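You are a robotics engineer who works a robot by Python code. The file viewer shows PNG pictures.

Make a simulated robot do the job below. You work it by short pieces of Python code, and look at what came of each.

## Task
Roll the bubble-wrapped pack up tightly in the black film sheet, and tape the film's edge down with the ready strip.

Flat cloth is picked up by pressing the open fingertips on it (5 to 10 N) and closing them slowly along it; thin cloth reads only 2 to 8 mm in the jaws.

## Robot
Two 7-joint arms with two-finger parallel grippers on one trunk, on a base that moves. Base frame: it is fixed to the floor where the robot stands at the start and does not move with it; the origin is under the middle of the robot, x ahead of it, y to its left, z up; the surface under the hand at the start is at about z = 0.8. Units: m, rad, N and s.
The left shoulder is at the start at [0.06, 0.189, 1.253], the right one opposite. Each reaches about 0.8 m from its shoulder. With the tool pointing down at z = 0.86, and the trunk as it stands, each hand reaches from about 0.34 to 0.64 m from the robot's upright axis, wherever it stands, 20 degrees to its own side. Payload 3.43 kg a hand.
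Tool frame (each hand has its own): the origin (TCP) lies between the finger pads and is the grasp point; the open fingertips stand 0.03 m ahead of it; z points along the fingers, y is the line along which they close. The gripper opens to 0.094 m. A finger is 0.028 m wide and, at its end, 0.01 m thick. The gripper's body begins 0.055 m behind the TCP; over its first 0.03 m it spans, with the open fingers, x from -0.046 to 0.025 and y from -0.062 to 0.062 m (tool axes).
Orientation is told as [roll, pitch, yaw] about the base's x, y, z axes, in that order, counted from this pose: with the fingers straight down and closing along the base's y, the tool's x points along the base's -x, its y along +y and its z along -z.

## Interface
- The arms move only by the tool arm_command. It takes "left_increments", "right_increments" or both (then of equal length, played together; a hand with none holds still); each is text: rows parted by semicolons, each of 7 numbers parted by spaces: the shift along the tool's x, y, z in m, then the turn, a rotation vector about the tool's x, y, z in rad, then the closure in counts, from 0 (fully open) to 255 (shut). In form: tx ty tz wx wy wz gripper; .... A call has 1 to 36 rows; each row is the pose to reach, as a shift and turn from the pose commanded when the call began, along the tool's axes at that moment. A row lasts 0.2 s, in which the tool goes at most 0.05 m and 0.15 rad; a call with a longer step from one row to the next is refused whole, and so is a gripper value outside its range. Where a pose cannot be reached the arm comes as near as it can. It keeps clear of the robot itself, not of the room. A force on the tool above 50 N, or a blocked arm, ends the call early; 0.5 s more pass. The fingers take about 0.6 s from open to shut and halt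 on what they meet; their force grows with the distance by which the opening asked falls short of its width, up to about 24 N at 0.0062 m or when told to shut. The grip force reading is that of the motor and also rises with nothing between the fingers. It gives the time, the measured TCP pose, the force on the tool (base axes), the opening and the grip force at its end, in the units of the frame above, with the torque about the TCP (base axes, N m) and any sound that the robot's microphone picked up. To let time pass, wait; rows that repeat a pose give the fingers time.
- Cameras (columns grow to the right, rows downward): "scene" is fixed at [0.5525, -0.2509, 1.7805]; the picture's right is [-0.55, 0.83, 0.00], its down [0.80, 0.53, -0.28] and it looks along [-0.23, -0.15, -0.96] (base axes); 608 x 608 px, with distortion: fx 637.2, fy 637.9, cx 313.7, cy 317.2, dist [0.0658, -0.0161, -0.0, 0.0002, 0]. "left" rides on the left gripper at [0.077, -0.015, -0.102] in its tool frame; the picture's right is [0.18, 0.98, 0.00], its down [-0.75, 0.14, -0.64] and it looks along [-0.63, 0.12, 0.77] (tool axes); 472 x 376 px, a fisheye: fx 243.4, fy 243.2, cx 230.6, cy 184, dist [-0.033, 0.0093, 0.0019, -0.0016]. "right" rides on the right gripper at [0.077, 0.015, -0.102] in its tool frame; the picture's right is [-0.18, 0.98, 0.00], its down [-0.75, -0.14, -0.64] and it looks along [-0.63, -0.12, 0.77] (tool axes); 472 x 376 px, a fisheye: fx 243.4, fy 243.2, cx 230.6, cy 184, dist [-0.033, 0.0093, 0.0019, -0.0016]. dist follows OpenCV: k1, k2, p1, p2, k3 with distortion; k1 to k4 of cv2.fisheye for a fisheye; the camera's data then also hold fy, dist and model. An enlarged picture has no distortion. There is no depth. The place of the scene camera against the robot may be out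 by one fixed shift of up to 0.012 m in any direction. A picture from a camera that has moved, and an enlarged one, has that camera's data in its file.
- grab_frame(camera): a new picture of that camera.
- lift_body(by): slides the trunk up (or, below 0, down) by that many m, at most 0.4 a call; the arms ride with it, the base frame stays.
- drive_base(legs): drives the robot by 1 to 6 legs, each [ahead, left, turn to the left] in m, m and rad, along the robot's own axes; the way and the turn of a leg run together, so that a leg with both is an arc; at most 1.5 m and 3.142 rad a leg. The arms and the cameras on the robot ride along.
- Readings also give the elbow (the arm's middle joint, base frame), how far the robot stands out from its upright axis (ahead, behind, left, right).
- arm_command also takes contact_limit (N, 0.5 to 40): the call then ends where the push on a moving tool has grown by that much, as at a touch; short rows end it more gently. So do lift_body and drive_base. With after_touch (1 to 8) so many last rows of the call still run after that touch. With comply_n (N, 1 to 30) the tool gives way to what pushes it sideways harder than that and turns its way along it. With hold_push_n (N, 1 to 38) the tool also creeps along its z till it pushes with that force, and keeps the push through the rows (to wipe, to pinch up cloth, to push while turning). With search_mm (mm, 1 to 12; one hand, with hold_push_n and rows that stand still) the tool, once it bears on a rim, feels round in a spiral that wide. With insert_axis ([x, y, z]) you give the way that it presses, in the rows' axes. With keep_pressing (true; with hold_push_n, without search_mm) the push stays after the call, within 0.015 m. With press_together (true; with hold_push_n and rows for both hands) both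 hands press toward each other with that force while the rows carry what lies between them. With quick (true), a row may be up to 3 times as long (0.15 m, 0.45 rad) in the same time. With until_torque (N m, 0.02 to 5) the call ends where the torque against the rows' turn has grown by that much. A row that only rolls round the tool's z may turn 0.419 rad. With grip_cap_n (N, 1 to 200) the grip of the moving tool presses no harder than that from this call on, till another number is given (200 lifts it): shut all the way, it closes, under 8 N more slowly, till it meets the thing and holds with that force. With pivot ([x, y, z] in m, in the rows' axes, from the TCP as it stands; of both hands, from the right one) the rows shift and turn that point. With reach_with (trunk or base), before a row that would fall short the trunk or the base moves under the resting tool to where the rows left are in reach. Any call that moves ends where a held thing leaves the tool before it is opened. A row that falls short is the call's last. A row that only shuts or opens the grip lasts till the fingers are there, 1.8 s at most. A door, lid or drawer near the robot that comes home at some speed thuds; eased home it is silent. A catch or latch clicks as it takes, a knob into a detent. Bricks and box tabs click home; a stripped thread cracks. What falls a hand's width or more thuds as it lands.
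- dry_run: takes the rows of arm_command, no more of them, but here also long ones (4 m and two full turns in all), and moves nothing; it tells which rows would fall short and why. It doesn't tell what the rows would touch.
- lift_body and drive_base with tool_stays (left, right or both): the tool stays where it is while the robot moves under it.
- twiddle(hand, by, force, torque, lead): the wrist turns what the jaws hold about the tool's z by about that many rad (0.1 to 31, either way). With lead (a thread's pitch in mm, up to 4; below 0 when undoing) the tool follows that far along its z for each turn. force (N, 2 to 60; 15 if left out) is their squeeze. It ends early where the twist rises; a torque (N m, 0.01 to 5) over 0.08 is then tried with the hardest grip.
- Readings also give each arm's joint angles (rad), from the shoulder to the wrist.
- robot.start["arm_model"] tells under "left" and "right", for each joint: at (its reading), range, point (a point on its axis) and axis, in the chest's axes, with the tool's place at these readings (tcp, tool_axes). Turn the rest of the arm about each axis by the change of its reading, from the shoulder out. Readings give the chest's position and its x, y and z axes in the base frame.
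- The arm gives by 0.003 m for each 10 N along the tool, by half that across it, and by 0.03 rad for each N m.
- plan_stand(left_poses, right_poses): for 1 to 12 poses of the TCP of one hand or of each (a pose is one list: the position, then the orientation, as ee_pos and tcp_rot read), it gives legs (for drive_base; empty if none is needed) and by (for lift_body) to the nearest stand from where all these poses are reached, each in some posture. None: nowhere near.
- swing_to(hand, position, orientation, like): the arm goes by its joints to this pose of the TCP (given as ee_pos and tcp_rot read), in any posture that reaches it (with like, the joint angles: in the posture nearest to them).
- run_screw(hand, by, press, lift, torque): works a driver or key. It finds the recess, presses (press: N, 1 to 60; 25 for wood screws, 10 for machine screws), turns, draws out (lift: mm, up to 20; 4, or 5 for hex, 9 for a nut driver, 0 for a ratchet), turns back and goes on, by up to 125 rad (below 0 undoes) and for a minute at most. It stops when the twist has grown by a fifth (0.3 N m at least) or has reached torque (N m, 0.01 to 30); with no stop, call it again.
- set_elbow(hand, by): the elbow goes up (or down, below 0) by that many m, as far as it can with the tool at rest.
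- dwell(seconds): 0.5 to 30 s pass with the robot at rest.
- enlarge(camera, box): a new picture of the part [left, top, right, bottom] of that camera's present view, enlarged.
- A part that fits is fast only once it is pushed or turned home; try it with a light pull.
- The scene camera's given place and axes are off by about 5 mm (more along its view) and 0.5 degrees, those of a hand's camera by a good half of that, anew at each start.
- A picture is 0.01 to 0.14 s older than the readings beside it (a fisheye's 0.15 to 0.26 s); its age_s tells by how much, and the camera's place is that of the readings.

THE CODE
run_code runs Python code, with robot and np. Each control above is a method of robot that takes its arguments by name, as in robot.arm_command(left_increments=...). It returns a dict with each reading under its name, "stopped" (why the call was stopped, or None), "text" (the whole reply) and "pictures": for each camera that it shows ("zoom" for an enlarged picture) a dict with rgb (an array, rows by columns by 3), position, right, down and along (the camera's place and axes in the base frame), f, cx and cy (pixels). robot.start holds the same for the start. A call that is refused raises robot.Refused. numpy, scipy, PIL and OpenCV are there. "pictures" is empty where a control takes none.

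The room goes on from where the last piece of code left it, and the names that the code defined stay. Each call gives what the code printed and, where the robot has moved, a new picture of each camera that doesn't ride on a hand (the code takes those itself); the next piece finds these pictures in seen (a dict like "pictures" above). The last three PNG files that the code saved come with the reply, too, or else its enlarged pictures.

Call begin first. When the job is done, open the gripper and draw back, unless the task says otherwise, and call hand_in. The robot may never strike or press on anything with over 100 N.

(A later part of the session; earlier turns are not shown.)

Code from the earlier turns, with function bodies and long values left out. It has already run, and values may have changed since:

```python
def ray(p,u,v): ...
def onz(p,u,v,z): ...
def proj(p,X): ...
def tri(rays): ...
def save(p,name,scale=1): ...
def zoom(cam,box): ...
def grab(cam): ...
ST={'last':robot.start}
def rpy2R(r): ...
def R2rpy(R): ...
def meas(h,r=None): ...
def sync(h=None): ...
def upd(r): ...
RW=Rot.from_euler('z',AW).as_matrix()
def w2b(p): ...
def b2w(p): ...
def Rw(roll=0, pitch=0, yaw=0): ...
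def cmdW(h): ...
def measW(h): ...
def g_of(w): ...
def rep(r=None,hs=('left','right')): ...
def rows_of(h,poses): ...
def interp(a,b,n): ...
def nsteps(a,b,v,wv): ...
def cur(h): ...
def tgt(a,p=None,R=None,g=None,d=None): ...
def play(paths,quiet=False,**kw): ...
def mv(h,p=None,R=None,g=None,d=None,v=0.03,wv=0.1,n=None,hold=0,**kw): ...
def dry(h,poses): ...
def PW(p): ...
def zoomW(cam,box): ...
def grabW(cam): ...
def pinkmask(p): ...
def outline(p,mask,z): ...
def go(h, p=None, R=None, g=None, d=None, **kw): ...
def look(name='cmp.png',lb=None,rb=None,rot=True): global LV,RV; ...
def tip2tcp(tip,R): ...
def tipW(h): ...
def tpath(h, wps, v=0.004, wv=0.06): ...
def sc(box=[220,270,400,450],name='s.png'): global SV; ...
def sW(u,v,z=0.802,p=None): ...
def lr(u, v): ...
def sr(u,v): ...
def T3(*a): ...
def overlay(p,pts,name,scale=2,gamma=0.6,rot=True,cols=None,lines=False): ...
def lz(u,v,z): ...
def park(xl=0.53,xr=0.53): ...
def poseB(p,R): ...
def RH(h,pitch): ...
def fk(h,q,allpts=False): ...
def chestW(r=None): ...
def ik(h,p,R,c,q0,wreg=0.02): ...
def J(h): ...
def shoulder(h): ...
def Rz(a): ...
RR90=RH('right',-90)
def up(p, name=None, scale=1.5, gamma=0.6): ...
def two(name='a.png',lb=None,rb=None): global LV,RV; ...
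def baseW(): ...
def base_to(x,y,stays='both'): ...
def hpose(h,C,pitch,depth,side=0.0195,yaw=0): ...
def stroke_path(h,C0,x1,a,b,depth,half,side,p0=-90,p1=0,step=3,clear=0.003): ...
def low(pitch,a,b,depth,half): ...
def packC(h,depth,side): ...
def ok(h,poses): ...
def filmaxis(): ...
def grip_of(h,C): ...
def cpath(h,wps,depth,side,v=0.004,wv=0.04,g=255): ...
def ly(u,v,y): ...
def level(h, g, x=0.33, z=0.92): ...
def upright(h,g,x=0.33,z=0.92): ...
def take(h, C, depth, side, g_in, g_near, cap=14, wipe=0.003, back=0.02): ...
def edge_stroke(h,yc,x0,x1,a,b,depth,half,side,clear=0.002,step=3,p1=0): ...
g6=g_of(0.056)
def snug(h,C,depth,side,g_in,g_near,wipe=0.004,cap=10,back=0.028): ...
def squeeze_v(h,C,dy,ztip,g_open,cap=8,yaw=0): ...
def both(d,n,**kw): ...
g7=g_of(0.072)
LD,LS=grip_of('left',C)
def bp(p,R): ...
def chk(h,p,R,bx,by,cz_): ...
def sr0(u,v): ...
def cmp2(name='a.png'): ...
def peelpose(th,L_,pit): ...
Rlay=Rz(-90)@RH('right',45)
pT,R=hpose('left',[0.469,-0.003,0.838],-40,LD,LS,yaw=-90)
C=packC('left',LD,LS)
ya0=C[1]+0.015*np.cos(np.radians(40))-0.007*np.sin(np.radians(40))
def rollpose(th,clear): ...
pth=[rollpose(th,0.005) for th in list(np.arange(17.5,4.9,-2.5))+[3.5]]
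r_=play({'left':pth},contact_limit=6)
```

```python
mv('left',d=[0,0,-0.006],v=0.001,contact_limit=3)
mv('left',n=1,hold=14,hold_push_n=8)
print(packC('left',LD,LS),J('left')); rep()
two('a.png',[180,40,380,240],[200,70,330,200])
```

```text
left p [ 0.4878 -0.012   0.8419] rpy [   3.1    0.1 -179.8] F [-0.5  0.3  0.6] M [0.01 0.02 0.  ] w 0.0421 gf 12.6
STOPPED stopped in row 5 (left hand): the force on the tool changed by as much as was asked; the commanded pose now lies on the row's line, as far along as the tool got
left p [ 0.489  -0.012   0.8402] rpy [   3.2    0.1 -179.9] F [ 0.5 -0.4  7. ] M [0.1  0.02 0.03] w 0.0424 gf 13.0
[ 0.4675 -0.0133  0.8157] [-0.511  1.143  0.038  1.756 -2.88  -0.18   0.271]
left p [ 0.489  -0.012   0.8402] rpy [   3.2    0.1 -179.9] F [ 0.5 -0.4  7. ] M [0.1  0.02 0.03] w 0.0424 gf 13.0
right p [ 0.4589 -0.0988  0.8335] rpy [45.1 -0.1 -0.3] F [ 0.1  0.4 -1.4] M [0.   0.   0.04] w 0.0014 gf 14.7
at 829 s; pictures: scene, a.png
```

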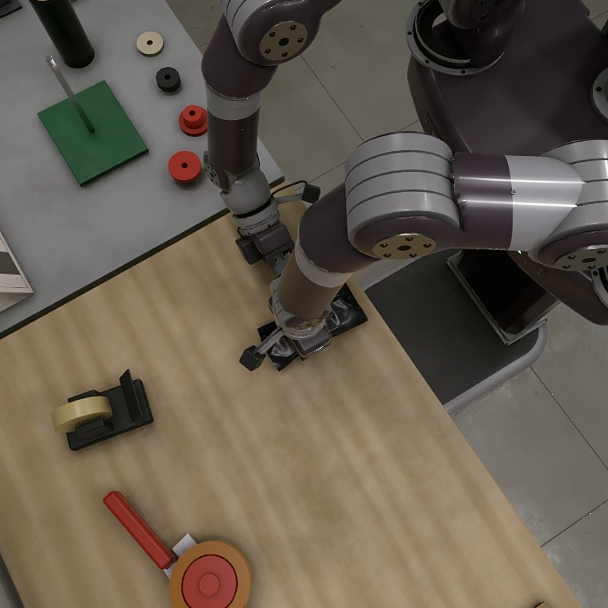

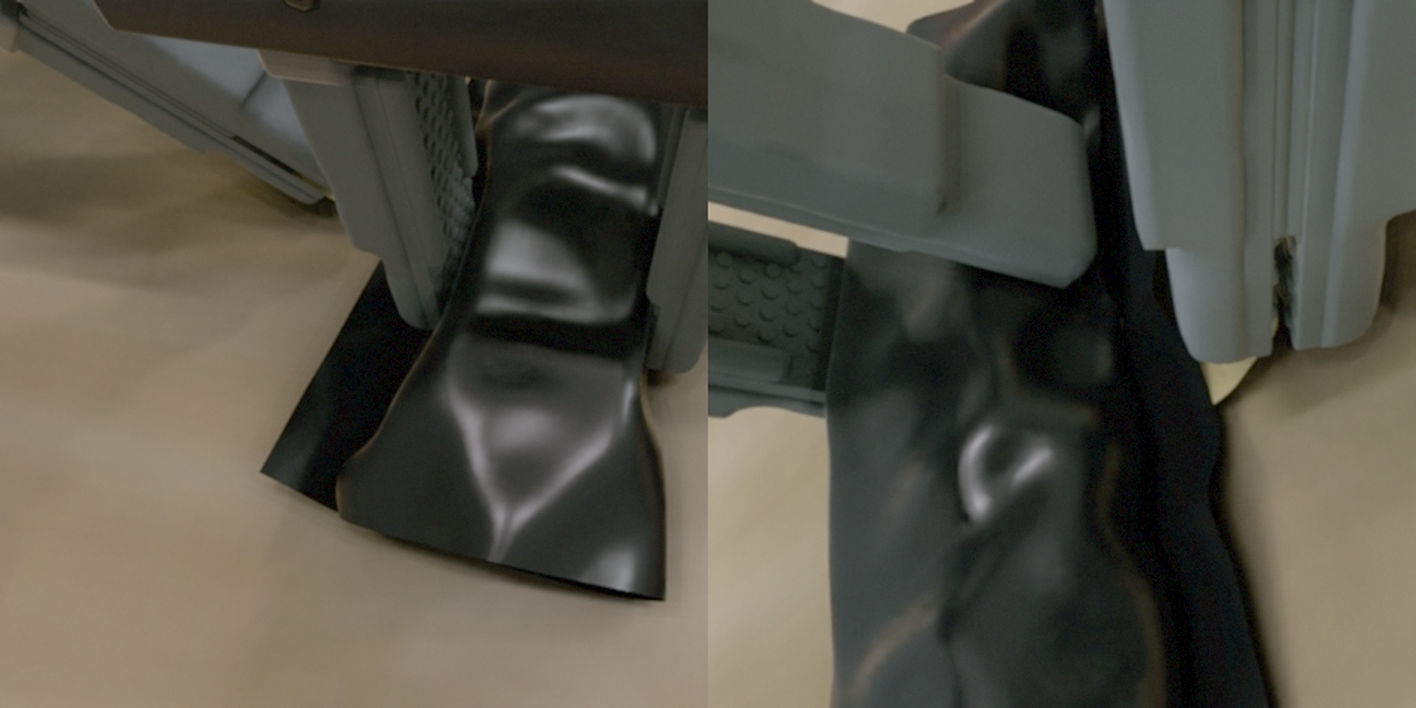

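```python
mv('left',n=1,hold=6,hold_push_n=8,keep_pressing=True)
sync('right')
mv('right',d=[0,0,0.003],g=g_of(0.008),n=4,hold=3)
LV=zoomW('right',[200,70,330,200])
for i_ in range(3):
    r_=mv('right',d=[0,-0.0015,0.0012],n=3,hold=4,contact_limit=4)
    if r_.get('stopped'): break
RV=zoomW('right',[200,70,330,200]); cmp2(); rep()
```

```text
left p [ 0.4889 -0.0119  0.8398] rpy [   3.3    0.2 -179.9] F [ 0.5 -0.6  6.7] M [0. 0. 0.] w 0.0425 gf 13.0
right p [ 0.4558 -0.0975  0.8357] rpy [45.4  0.1 -0.3] F [ 0.7 -0.5  0.1] M [0.03 0.   0.02] w 0.0071 gf 0.4
right p [ 0.4566 -0.1009  0.8378] rpy [45.4  0.1 -0.3] F [-0.7  0.7 -0.7] M [ 0.05 -0.01 -0.01] w 0.007 gf 0.6
right p [ 0.4578 -0.1015  0.8388] rpy [45.4  0.1 -0.3] F [-0.5  1.1 -0.8] M [ 0.04 -0.01  0.01] w 0.0071 gf 0.7
right p [ 0.456  -0.1034  0.839 ] rpy [45.4  0.1 -0.3] F [-0.3  1.4 -0.5] M [ 0.01  0.   -0.01] w 0.0073 gf 0.2
left p [ 0.4889 -0.0119  0.8398] rpy [   3.3    0.2 -179.9] F [-0.7 -1.1  7.6] M [-0.   -0.01  0.02] w 0.0425 gf 13.5
right p [ 0.456  -0.1034  0.839 ] rpy [45.4  0.1 -0.3] F [-0.3  1.4 -0.5] M [ 0.01  0.   -0.01] w 0.0073 gf 0.2
at 837 s; pictures: scene, a.png
```

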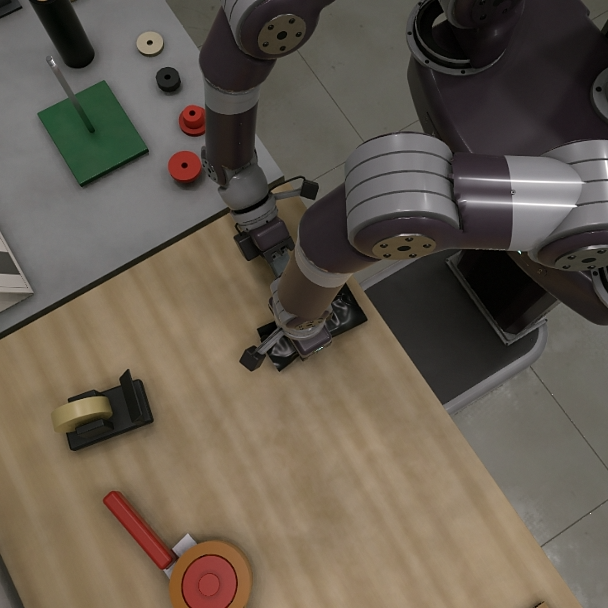

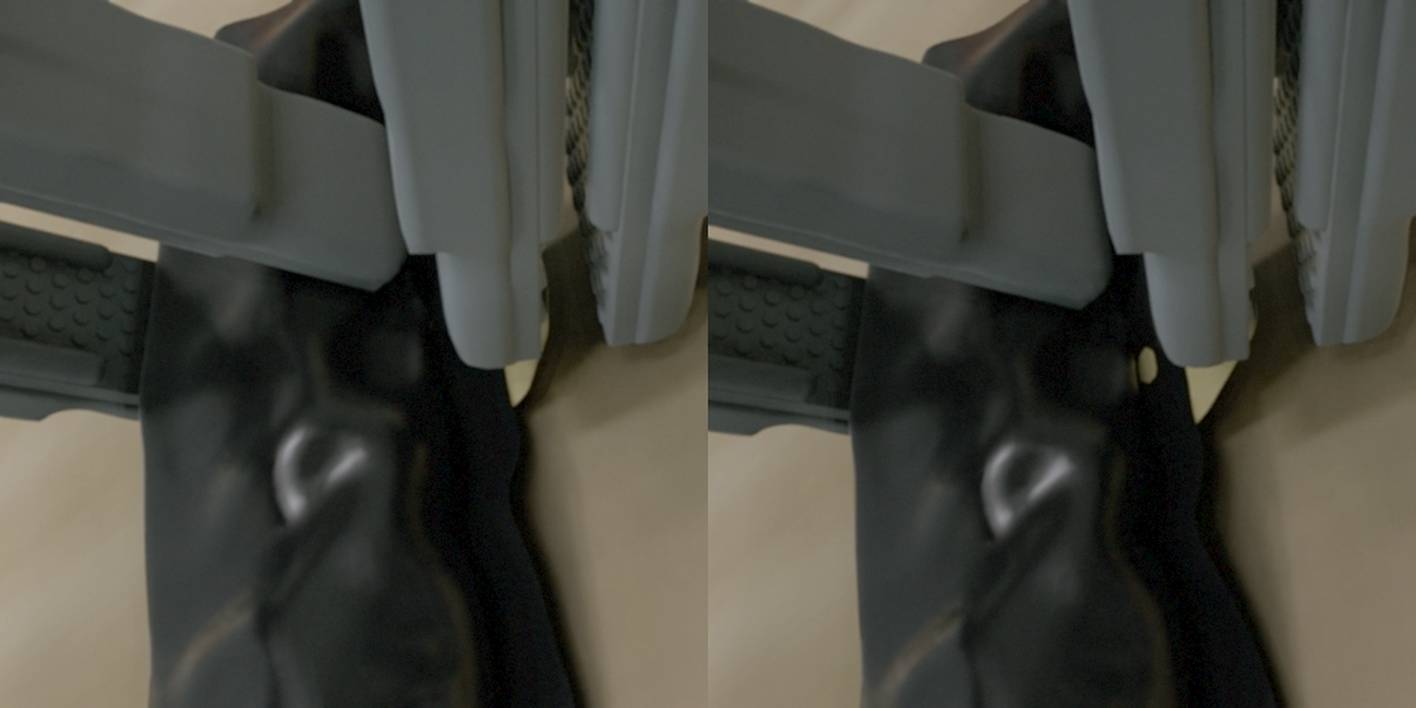

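```python
def Fw(h,r=None):
    r=r or ST['last']; return RW.T@np.array(r[h+'_wrist_force'])
for i_ in range(5):
    r_=mv('right',d=[0,-0.0008,0.0010],n=2,hold=4,contact_limit=4)
    f_=np.linalg.norm(Fw('right'))
    if r_.get('stopped') or f_>3.2: break
LV=RV; RV=zoomW('right',[200,70,330,200]); cmp2(); rep()
```

```text
right p [ 0.4551 -0.1046  0.8406] rpy [45.4  0.1 -0.3] F [ 0.1  0.9 -0.5] M [ 0.    0.01 -0.01] w 0.007 gf 0.1
right p [ 0.456  -0.1057  0.8414] rpy [45.4  0.1 -0.3] F [-1.   1.1 -0.2] M [-0.05 -0.   -0.05] w 0.007 gf 0.1
right p [ 0.4553 -0.1072  0.8422] rpy [45.4  0.1 -0.3] F [-0.   0.5 -0.4] M [-0.    0.03  0.  ] w 0.007 gf 0.1
right p [ 0.457  -0.1075  0.8445] rpy [45.4  0.1 -0.3] F [ 0.2  0.8 -0.3] M [ 0.02 -0.    0.01] w 0.007 gf 0.5
right p [ 0.4556 -0.1068  0.8443] rpy [45.3  0.1 -0.3] F [-0.5  0.6 -0.4] M [ 0.01 -0.   -0.01] w 0.007 gf 0.1
left p [ 0.4889 -0.0119  0.8397] rpy [   3.3    0.2 -179.9] F [-0.1  0.   7.1] M [0.03 0.01 0.  ] w 0.0425 gf 13.2
right p [ 0.4556 -0.1068  0.8443] rpy [45.3  0.1 -0.3] F [-0.5  0.6 -0.4] M [ 0.01 -0.   -0.01] w 0.007 gf 0.1
at 844 s; pictures: scene, a.png
```

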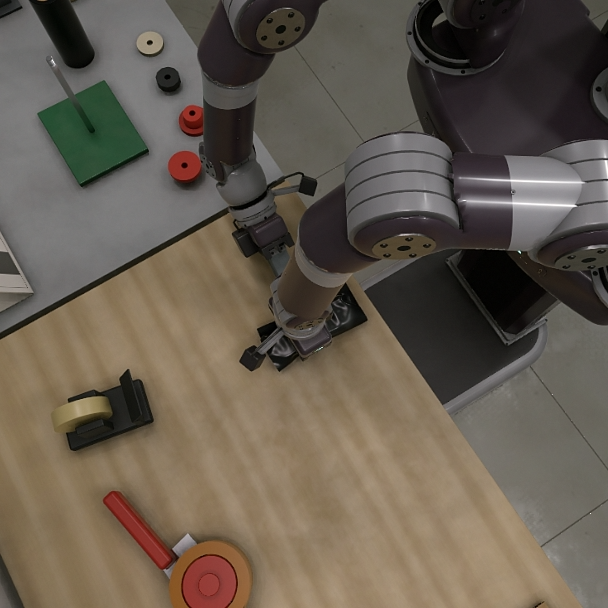

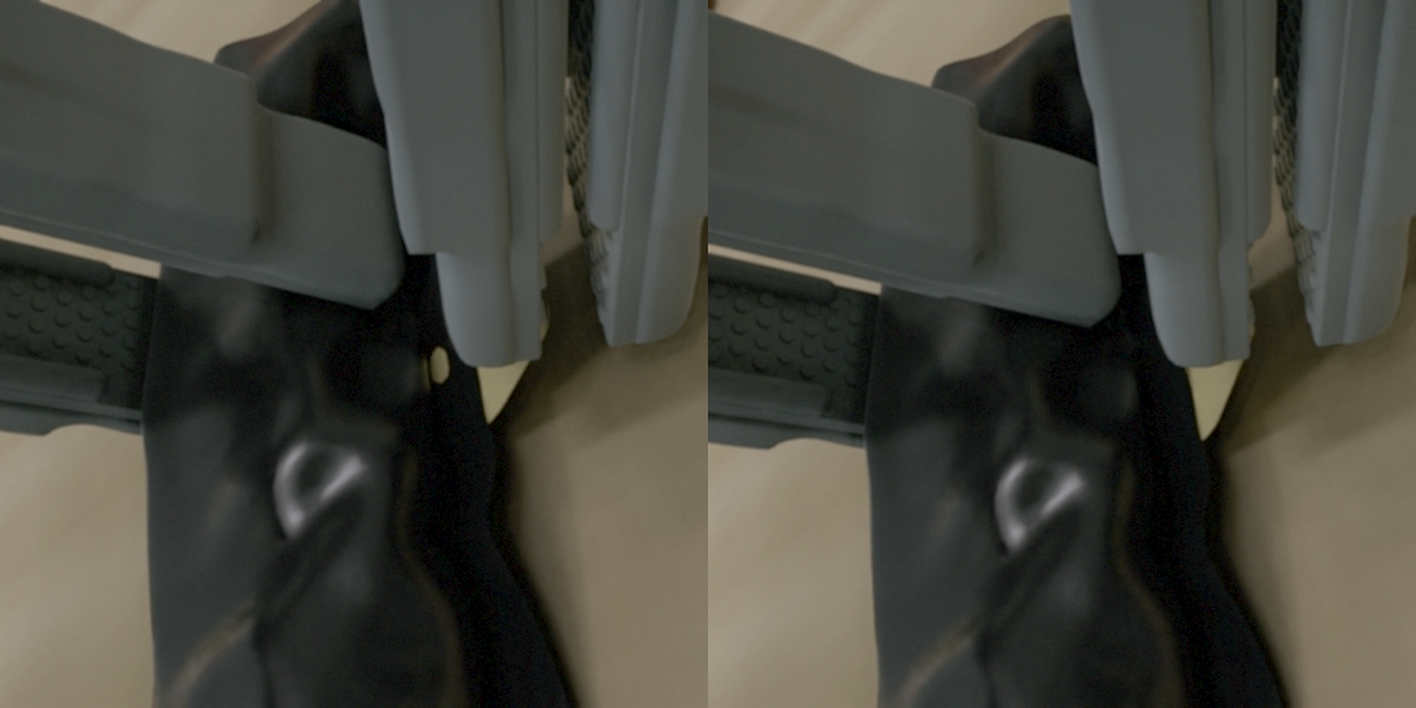

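```python
mv('right',d=[0,-0.004,0.0045],n=12,hold=4,contact_limit=4)
LV=RV; RV=zoomW('right',[200,70,330,200]); cmp2(); rep()
```

```text
right p [ 0.4538 -0.113   0.8496] rpy [45.3  0.1 -0.3] F [ 0.3 -0.1  0.6] M [0.02 0.02 0.01] w 0.007 gf 0.1
left p [ 0.4889 -0.0119  0.8397] rpy [   3.3    0.2 -179.9] F [-0.3 -0.3  6.6] M [ 0.04 -0.01 -0.01] w 0.0425 gf 12.9
right p [ 0.4538 -0.113   0.8496] rpy [45.3  0.1 -0.3] F [ 0.3 -0.1  0.6] M [0.02 0.02 0.01] w 0.007 gf 0.1
at 848 s; pictures: scene, a.png
```

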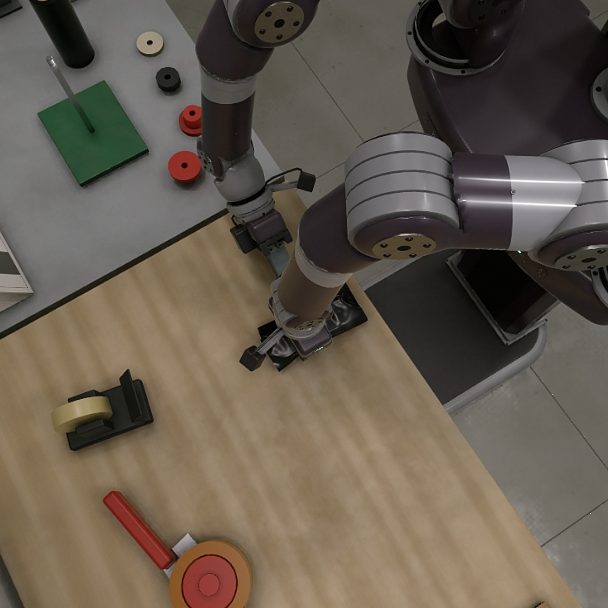

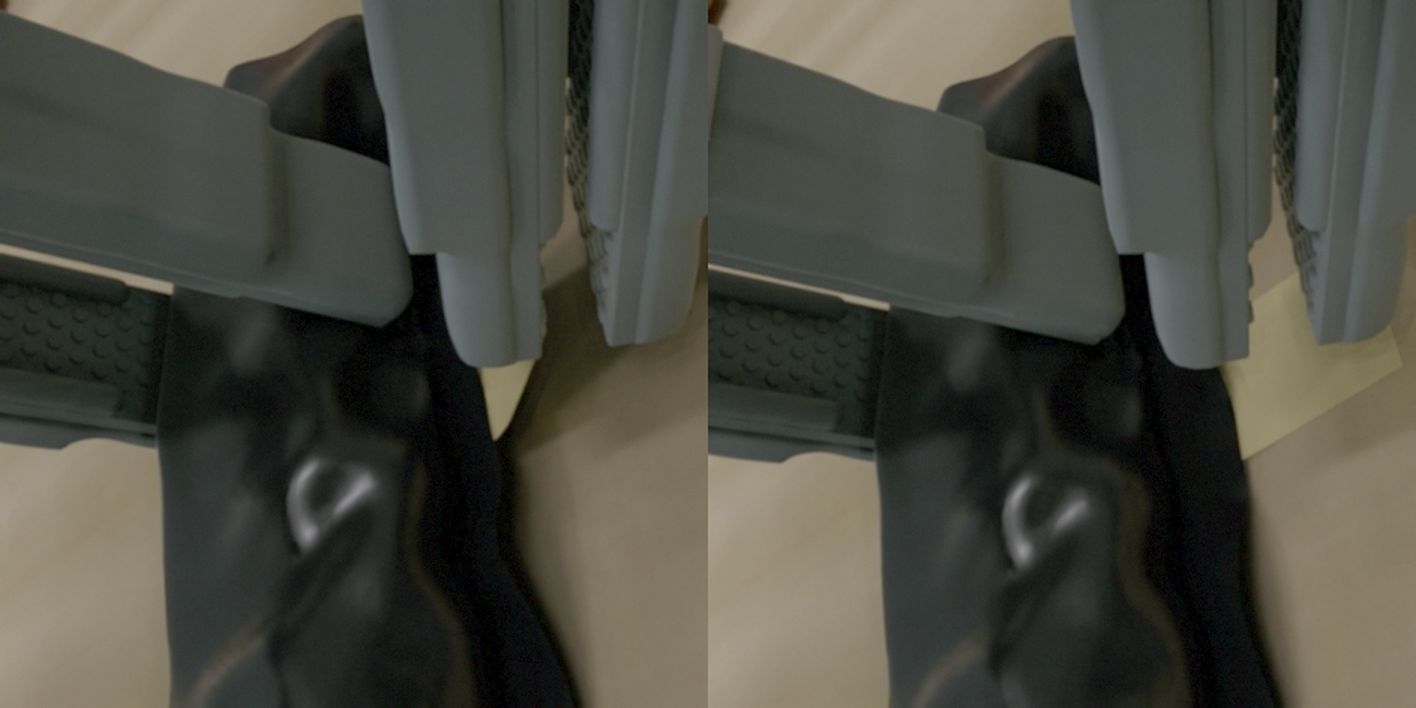

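```python
mv('right',d=[0,-0.035,0.035],v=0.006,quiet=True)
mv('right',g=g7,n=4)
RV=zoomW('right',[180,40,340,200]); LV=zoomW('left',[240,20,400,180]); cmp2(); sc([250,260,350,360])
```

```text
right p [ 0.4561 -0.146   0.8851] rpy [45.1 -0.1 -0.3] F [0.1 0.3 1.1] M [0.   0.02 0.04] w 0.0721 gf 0.0
at 852 s; pictures: scene, a.png, s.png
```

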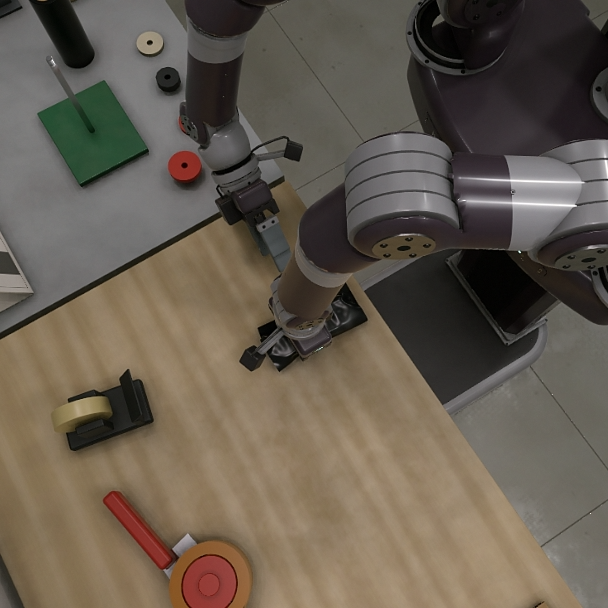

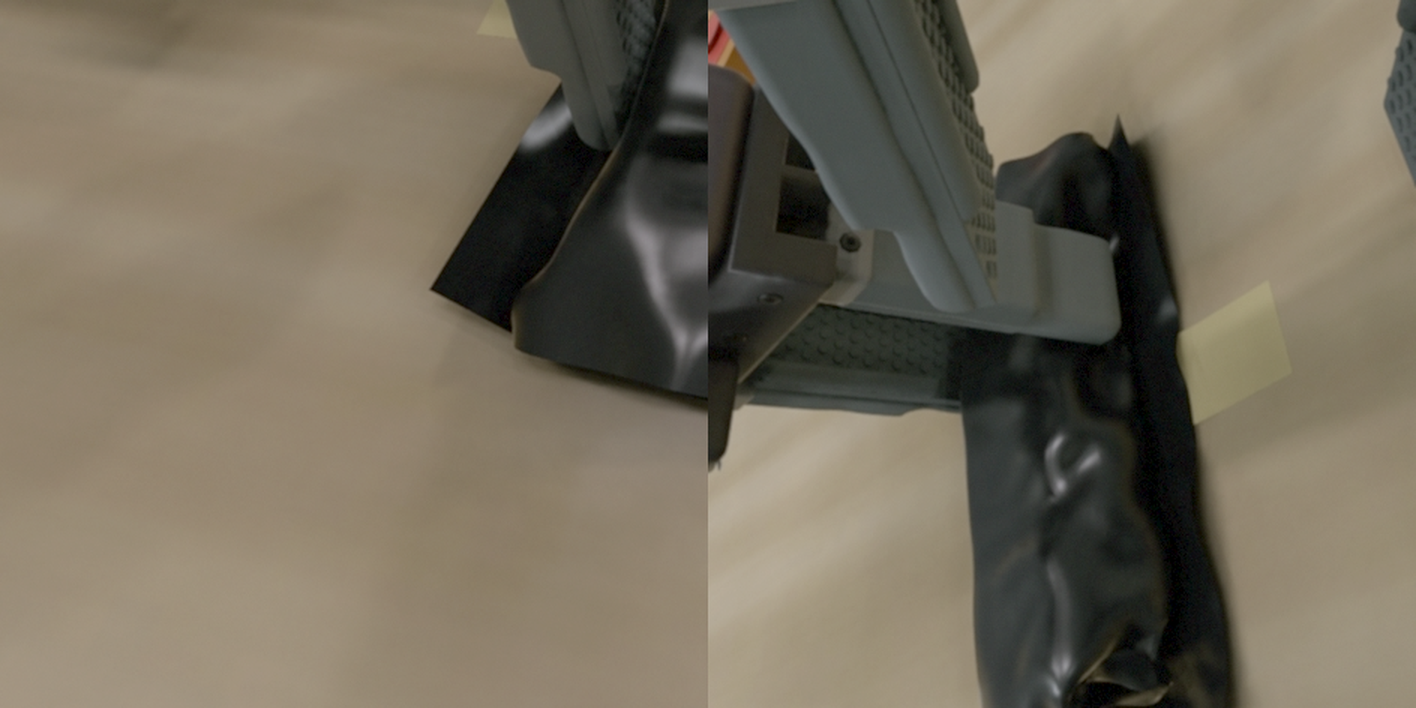

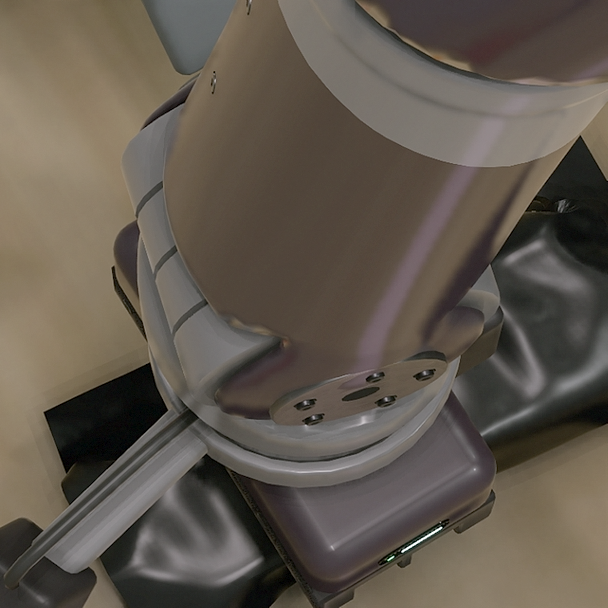

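```python
print('far corners',lz(1269,282,0.801),lz(1292,372,0.801),lz(478,34,0.801))
print('at flap',lz(1180,332,0.801),lz(1195,424,0.801), lz(1180,332,0.806),lz(1195,424,0.806))
C=packC('left',LD,LS); print(C,J('left'))
def poses(wps): return [(*hpose('left',c_,p_,LD,LS,yaw=y_),255) for c_,p_,y_ in wps]
for nm,wps in {'a':[([0.468,-0.01,0.826],-15,-90),([0.46,0.0,0.828],-15,-45),([0.44,0.0,0.828],-15,0),([0.42,0,0.822],0,0)],
               'b':[([0.468,-0.01,0.822],-4,-90),([0.46,0.0,0.822],-4,-45),([0.44,0.0,0.822],-4,0),([0.39,0,0.822],0,0)],
               'c':[([0.468,-0.01,0.828],-20,-90),([0.45,0.0,0.828],-20,-45),([0.42,0.0,0.828],-20,0),([0.39,0,0.822],0,0)]}.items():
    print(nm,dry('left',poses(wps))[:400])
```

```text
far corners [ 0.4701 -0.0922  0.801 ] [ 0.4472 -0.0921  0.801 ] [ 0.4754 -0.0852  0.801 ]
at flap [ 0.4711 -0.0598  0.801 ] [ 0.4471 -0.0592  0.801 ] [ 0.4683 -0.0643  0.806 ] [ 0.445  -0.0638  0.806 ]
[ 0.467  -0.0135  0.8144] [-0.511  1.143  0.042  1.756 -2.868 -0.176  0.257]
a every row is in reach
b every row is in reach
c every row is in reach
at 852 s; pictures: scene
```

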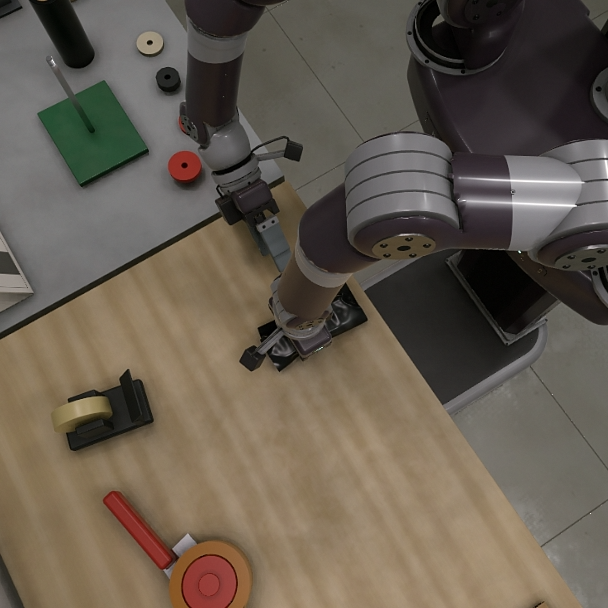

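```python
P=[(np.array([0.46,-0.19,0.93]),Rlay,g7),(np.array([0.47,-0.21,0.95]),Rz(-90)@RH('right',0),g7),(np.array([0.47,-0.22,0.96]),RH('right',0),g7)]
ok('right',P)
for q_ in P: mv('right',p=q_[0],R=q_[1],v=0.02,wv=0.12,quiet=True)
print(J('right'))
sync('left')
wps=[([0.468,-0.012,0.822],-5,-90),([0.468,-0.005,0.829],-20,-90),([0.45,0.0,0.829],-20,-31)]
pth=cpath('left',wps,LD,LS,v=0.004,wv=0.05); ok('left',pth); play({'left':pth},contact_limit=4); print(J('left'))
two('a.png',[180,20,400,240],[140,20,340,220]); sc([240,250,400,410])
```

```text
[ 0.106  0.286  0.819  1.689  0.002  0.349 -1.689]
left p [0.4549 0.0237 0.8498] rpy [  19.5   -0.5 -121.4] F [-0.2  0.5 -1. ] M [-0.02  0.01 -0.01] w 0.0424 gf 12.0
[-0.489  0.187  1.684  0.974 -0.447 -0.049 -1.162]
at 866 s; pictures: scene, a.png, s.png
```

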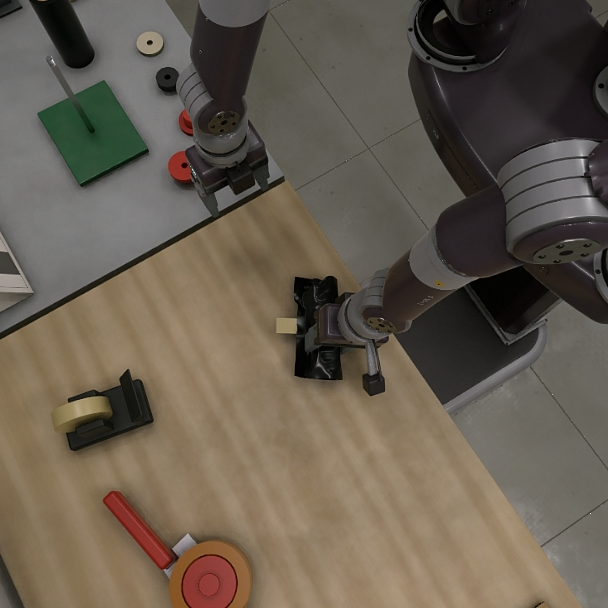

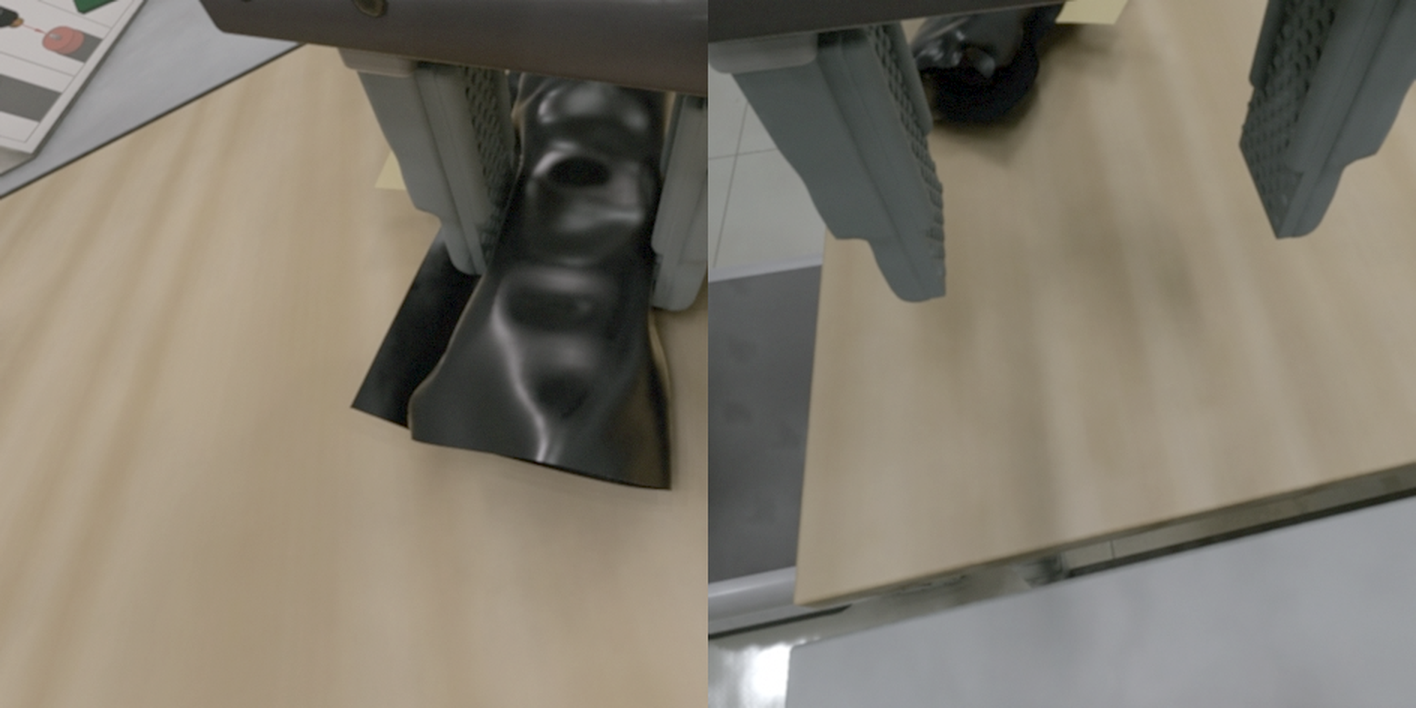

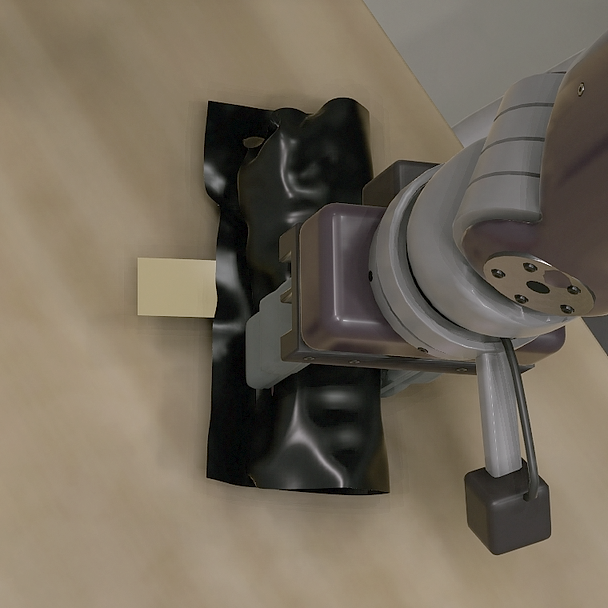

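```python
wps=[([0.45,0.0,0.820],0,-30)]
pth=cpath('left',wps,LD,LS,v=0.004,wv=0.04); ok('left',pth); play({'left':pth},contact_limit=4); print(J('left'))
wps=[([0.40,0.0,0.8195],0,0)]
pth=cpath('left',wps,LD,LS,v=0.004,wv=0.05); ok('left',pth); play({'left':pth},contact_limit=4); print(J('left'))
go('right',p=[0.36,-0.20,0.95],R=RH('right',0),g=g7)
base_to(-0.05,0.03); rep(); print(J('left'),J('right'))
```

```text
left p [0.4611 0.0185 0.8408] rpy [  -0.3   -0.3 -119.8] F [0.3 0.9 0.5] M [-0.02  0.02 -0.01] w 0.0424 gf 13.0
[-0.499  0.937  0.614  1.445  0.045  0.148 -1.623]
left p [0.4003 0.0216 0.8423] rpy [ -0.3   0.1 -89.8] F [-1.   0.4 -0.7] M [ 0.01 -0.    0.02] w 0.0424 gf 12.6
[-0.59   0.798  0.813  1.525  0.272  0.01  -1.234]
right p [ 0.3585 -0.1992  0.9502] rpy [-0.1 -0.1 90.2] F [-0.4 -0.6 -0.2] M [-0.01  0.03  0.  ] w 0.0721 gf 0.0
base (array([-0.0554,  0.0289]), np.float64(-0.019394333261389285)) chest z 1.2471
left p [0.398  0.0214 0.8417] rpy [ -0.2   0.  -89.8] F [ 0.4 -0.  -1.1] M [ 0.02 -0.04  0.03] w 0.0424 gf 12.2
right p [ 0.3582 -0.1996  0.9505] rpy [ 0.   0.6 90.2] F [ 0.4 -0.1  0.1] M [0.02 0.03 0.02] w 0.0721 gf 0.0
[-0.454  1.178  0.304  1.297  0.01   0.365 -1.11 ] [ 0.094  0.372  1.     1.377 -0.024  0.387 -1.662]
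at 880 s; pictures: scene
```

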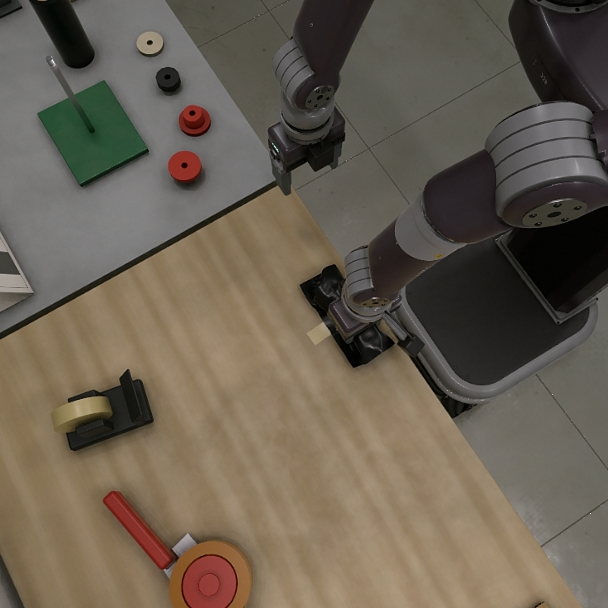

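```python
sync('left'); mv('left',d=[0,0,-0.005],v=0.001,contact_limit=3,quiet=True)
mv('left',n=1,hold=10,hold_push_n=8); print(packC('left',LD,LS))
sync('left'); C=packC('left',LD,LS)
pth=cpath('left',[([C[0],C[1],0.8175],0,0),([0.37,0.001,0.8175],0,0)],LD,LS,v=0.003); play({'left':pth},contact_limit=4)
r_=upd(robot.lift_body(by=float(1.208-ST['last']['chest position'][2]),tool_stays='both')); print(r_.get('stopped')); upd(robot.dwell(seconds=0.5)); sync(); rep()
go('right',p=[0.32,-0.17,0.93],R=RH('right',0),g=g7)
r_=upd(robot.drive_base(legs=[[0,0,0.015]],tool_stays='both')); sync(); print(baseW())
rep()
```

```text
left p [0.3993 0.0207 0.8394] rpy [ -0.2   0.  -89.8] F [-0.9  0.6  8.7] M [ 0.01  0.02 -0.01] w 0.0424 gf 12.9
[ 0.3993 -0.0008  0.8148]
left p [0.3686 0.0229 0.8395] rpy [ -0.2  -0.1 -89.8] F [0.7 0.7 1.6] M [-0.02 -0.01  0.02] w 0.0424 gf 12.7
None
left p [0.3686 0.0234 0.8394] rpy [ -0.2  -0.1 -89.8] F [-0.1 -0.4  2.3] M [-0.04 -0.02  0.01] w 0.0424 gf 12.9
right p [ 0.3582 -0.2     0.9505] rpy [ 0.   0.6 90.2] F [0.6 0.3 0. ] M [ 0.    0.02 -0.06] w 0.0721 gf 0.0
right p [ 0.3207 -0.1733  0.9303] rpy [ 0.2 -0.3 89.6] F [-1.   0.1  0.5] M [0.01 0.   0.01] w 0.0721 gf 0.1
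(array([-0.0559,  0.0296]), np.float64(-0.00039433326138926805))
left p [0.369  0.0245 0.8399] rpy [  0.1  -0.3 -90. ] F [ 0.3 -0.1 -0.3] M [0. 0. 0.] w 0.0424 gf 12.5
right p [ 0.3209 -0.1729  0.9305] rpy [ 0.3 -0.3 89.7] F [-0.6 -0.6  0.3] M [ 0.   -0.01 -0.01] w 0.0721 gf 0.1
at 891 s; pictures: scene
```

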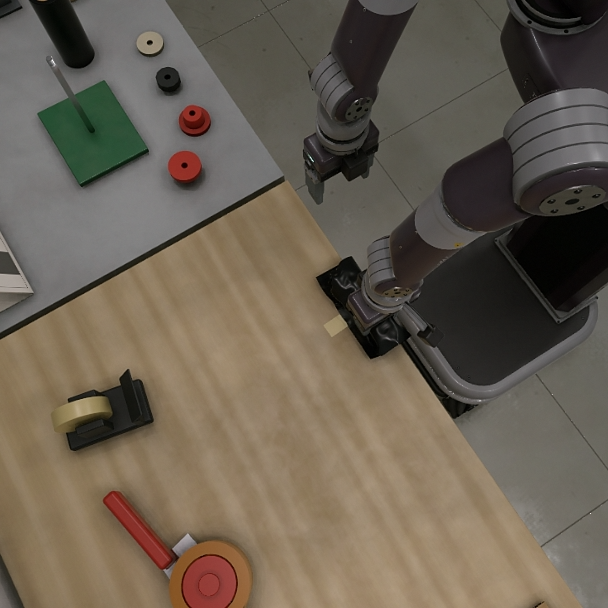

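```python
sync('left'); C=packC('left',LD,LS)
pth=cpath('left',[([0.352,0.0,0.817],0,0)],LD,LS,v=0.003); play({'left':pth},contact_limit=4)
base_to(-0.178,0.045); rep(); print(J('left'),J('right'),g6)
level('right',g6)
print(packC('left',LD,LS))
```

```text
left p [0.3516 0.0208 0.8411] rpy [  0.1  -0.2 -90. ] F [ 0.1  0.3 -0.1] M [ 0.04  0.02 -0.01] w 0.0424 gf 12.6
base (array([-0.177 ,  0.0438]), np.float64(0.004605666738610736)) chest z 1.2134
left p [0.3539 0.0213 0.8413] rpy [  0.1  -0.2 -90. ] F [-1.4  0.1 -0.6] M [ 0.03  0.01 -0.01] w 0.0424 gf 12.7
right p [ 0.3231 -0.1702  0.9302] rpy [ 0.3 -0.3 89.7] F [-1.8  0.5 -0.6] M [-0.02 -0.02  0.02] w 0.0721 gf 0.0
[-0.429  1.307  0.175  0.974  0.005  0.681 -1.147] [ 0.066  0.581  0.848  1.082  0.009  0.634 -1.639] 103
right p [ 0.3295 -0.1424  0.9219] rpy [-0.1 -0.1 89.9] F [-0.2 -0.1 -0.5] M [ 0.03 -0.01 -0.01] w 0.0562 gf 0.0
right p [ 0.3294 -0.1422  0.9205] rpy [-90.3  -0.1  90.2] F [ 0.6  0.6 -1.3] M [-0.   -0.01 -0.03] w 0.0562 gf 0.0
[ 0.005  0.761  1.459  0.969 -0.007 -1.623 -1.569]
[ 0.3541 -0.0001  0.8164]
at 901 s; pictures: scene
```

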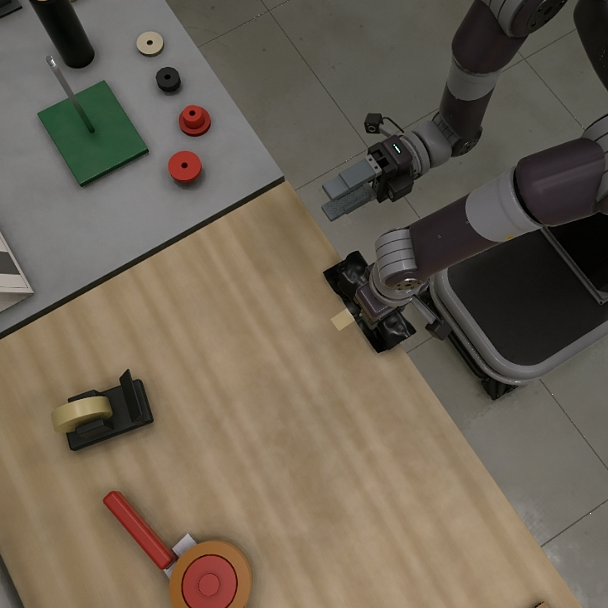

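```python
P=[(np.array([0.285,-0.142,0.87]),RR90,g6),(np.array([0.268,-0.12,0.816]),RR90,g6),(np.array([0.268,-0.021,0.816]),RR90,g6),(np.array([0.32,-0.021,0.816]),RR90,g6)]
ok('right',P)
for q_ in P[:2]: mv('right',p=q_[0],R=q_[1],v=0.015,quiet=True)
go('right',p=P[2][0],R=RR90,v=0.012)
sync('left')
pth=cpath('left',[([0.334,0.0,0.816],0,0)],LD,LS,v=0.003); ok('left',pth); play({'left':pth},contact_limit=4)
C=packC('left',LD,LS); print(C); rep()
two('a.png',[130,40,370,280],[120,20,360,260]); sc([310,230,440,360])
```

```text
right p [ 0.2682 -0.0206  0.815 ] rpy [-89.6  -0.1  90.1] F [-0.9 -0.5  0.5] M [-0.01  0.02  0.  ] w 0.0562 gf 0.0
left p [0.3327 0.0229 0.8409] rpy [  0.1  -0.3 -90. ] F [-0.7 -0.9 -0.8] M [0. 0. 0.] w 0.0424 gf 12.2
[0.3328 0.0013 0.8165]
left p [0.3327 0.0229 0.8409] rpy [  0.1  -0.3 -90. ] F [-0.7 -0.9 -0.8] M [0. 0. 0.] w 0.0424 gf 12.2
right p [ 0.2679 -0.0206  0.8148] rpy [-89.6  -0.1  90.1] F [-0.2  0.1 -0.5] M [0.01 0.   0.03] w 0.0562 gf 0.1
at 909 s; pictures: scene, a.png, s.png
```

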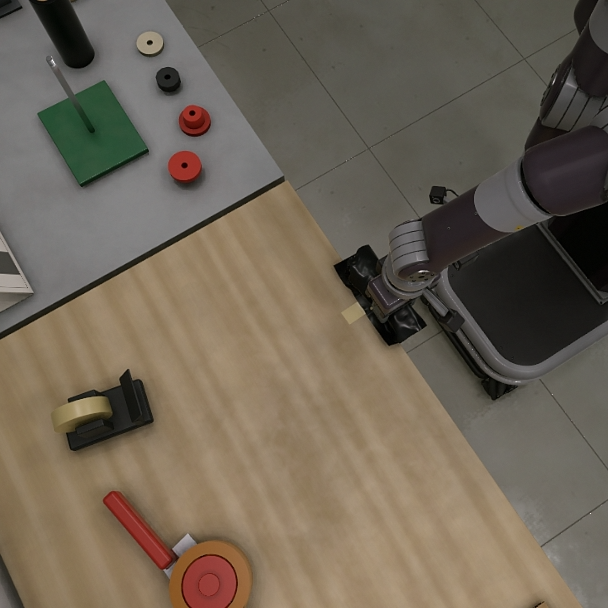

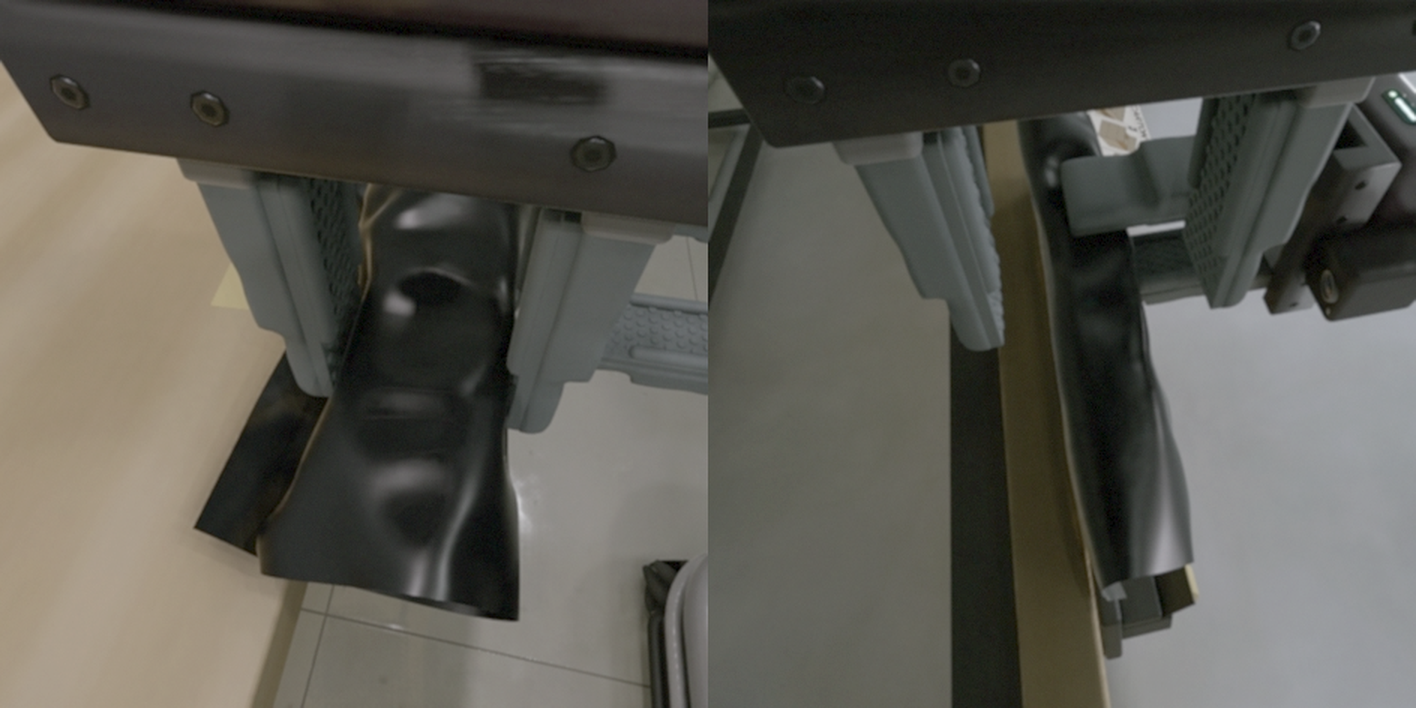

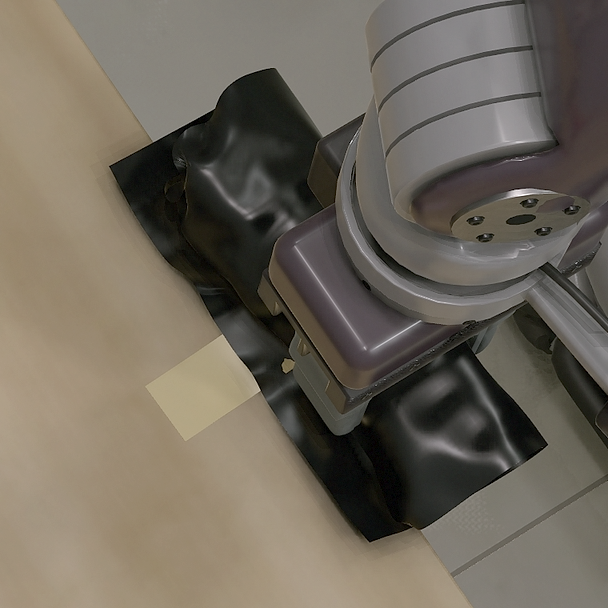

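```python
pT,R=hpose('right',C+[0,0,-0.0005],-90,0.015,0.021); print(pT)
go('right',p=pT-[0.040,0,0],R=R,g=g6,v=0.005)
mv('right',p=pT-[0.015,0,0],v=0.003,contact_limit=3,quiet=True)
mv('right',g=g_of(0.044),n=4,quiet=True)
mv('right',p=pT-[0.004,0,0],v=0.003,contact_limit=3)
two('a.png',[130,40,370,280],[140,40,340,240])
```

```text
[ 0.3178 -0.0197  0.816 ]
right p [ 0.2791 -0.0187  0.815 ] rpy [-90.2  -0.1  90.2] F [-0.4 -0.2  0.5] M [0.02 0.03 0.04] w 0.0562 gf 0.2
right p [ 0.3141 -0.0188  0.8148] rpy [-89.8   0.   90.2] F [0.4 0.2 0.8] M [ 0.01 -0.02  0.  ] w 0.0445 gf 0.0
at 915 s; pictures: scene, a.png
```

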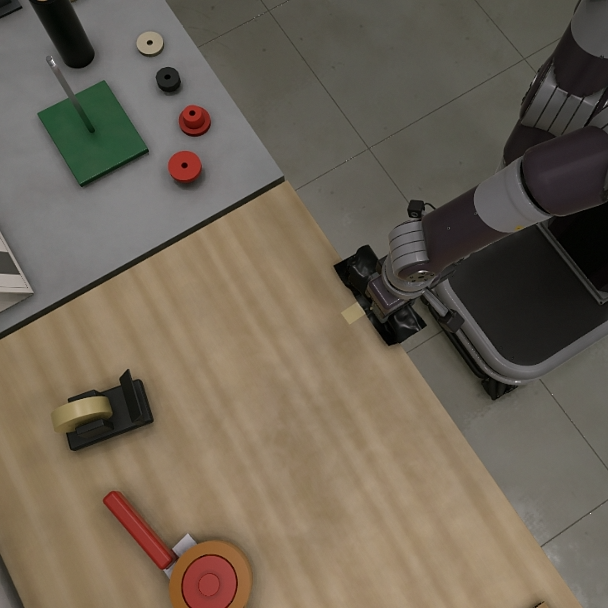

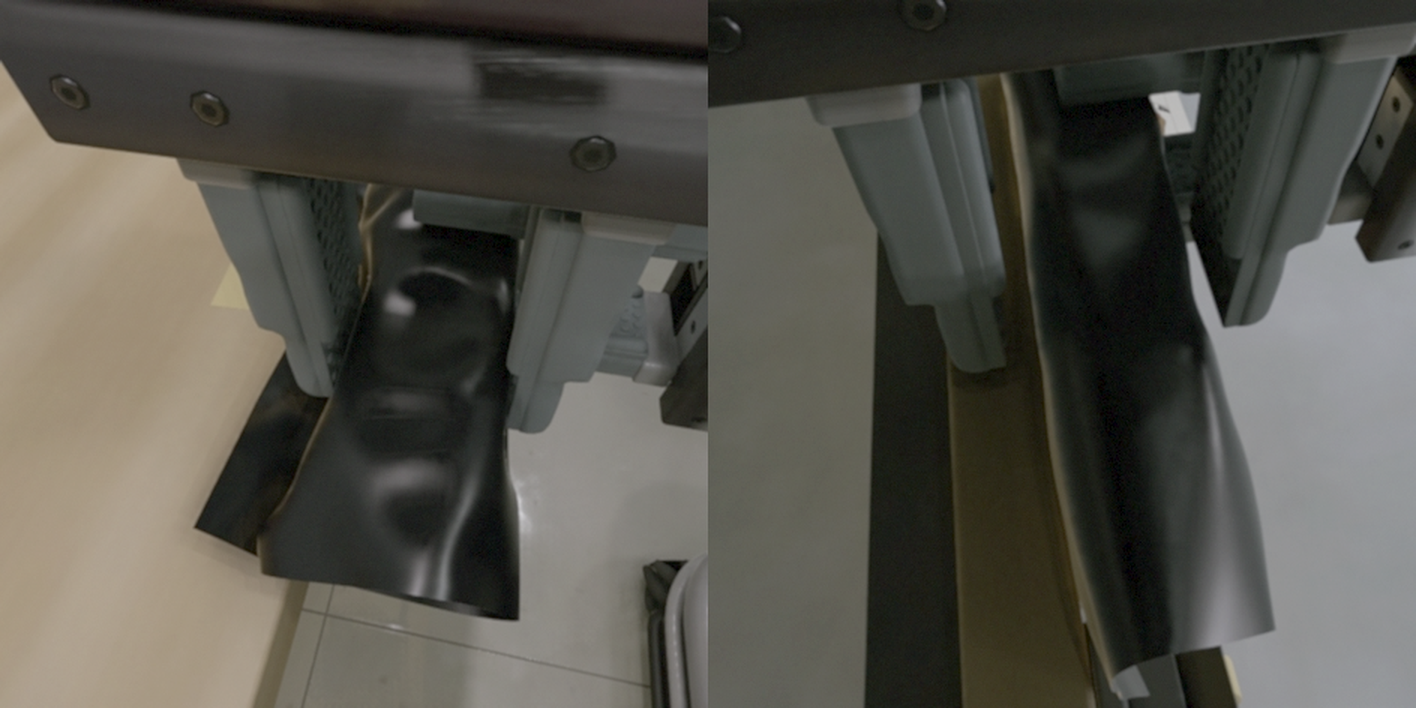

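```python
mv('right',g=255,n=1,hold=5,grip_cap_n=2.5)
mv('right',d=[0.004,0,0],n=5,hold=1)
mv('right',g=255,n=1,hold=4,grip_cap_n=14)
rep(); C=packC('left',LD,LS); RD,RS=grip_of('right',C); print(C,RD,RS)
two('a.png',[130,40,370,280],[140,40,340,240]); sc([310,230,440,360])
```

```text
right p [ 0.3146 -0.0182  0.8154] rpy [-89.8   0.3  90. ] F [0.1 0.2 0.1] M [-0.06  0.03 -0.01] w 0.0296 gf 3.6
right p [ 0.3152 -0.0186  0.8148] rpy [-89.8   0.2  90. ] F [-3.6 -0.  -0.7] M [-0.01  0.02 -0.03] w 0.0297 gf 3.1
right p [ 0.3152 -0.0191  0.8152] rpy [-89.7   0.3  90.2] F [-3.6  0.4 -0.1] M [-0.07  0.03  0.06] w 0.0285 gf 14.0
left p [0.3354 0.0219 0.8422] rpy [  0.4  -0.3 -89.9] F [ 3.9 -0.2  2.1] M [ 0.05 -0.04  0.13] w 0.0424 gf 12.8
right p [ 0.3152 -0.0191  0.8152] rpy [-89.7   0.3  90.2] F [-3.6  0.4 -0.1] M [-0.07  0.03  0.06] w 0.0285 gf 14.0
[0.3356 0.0003 0.8178] 0.009490359780006608 0.019299489923378276
at 920 s; pictures: scene, a.png, s.png
```

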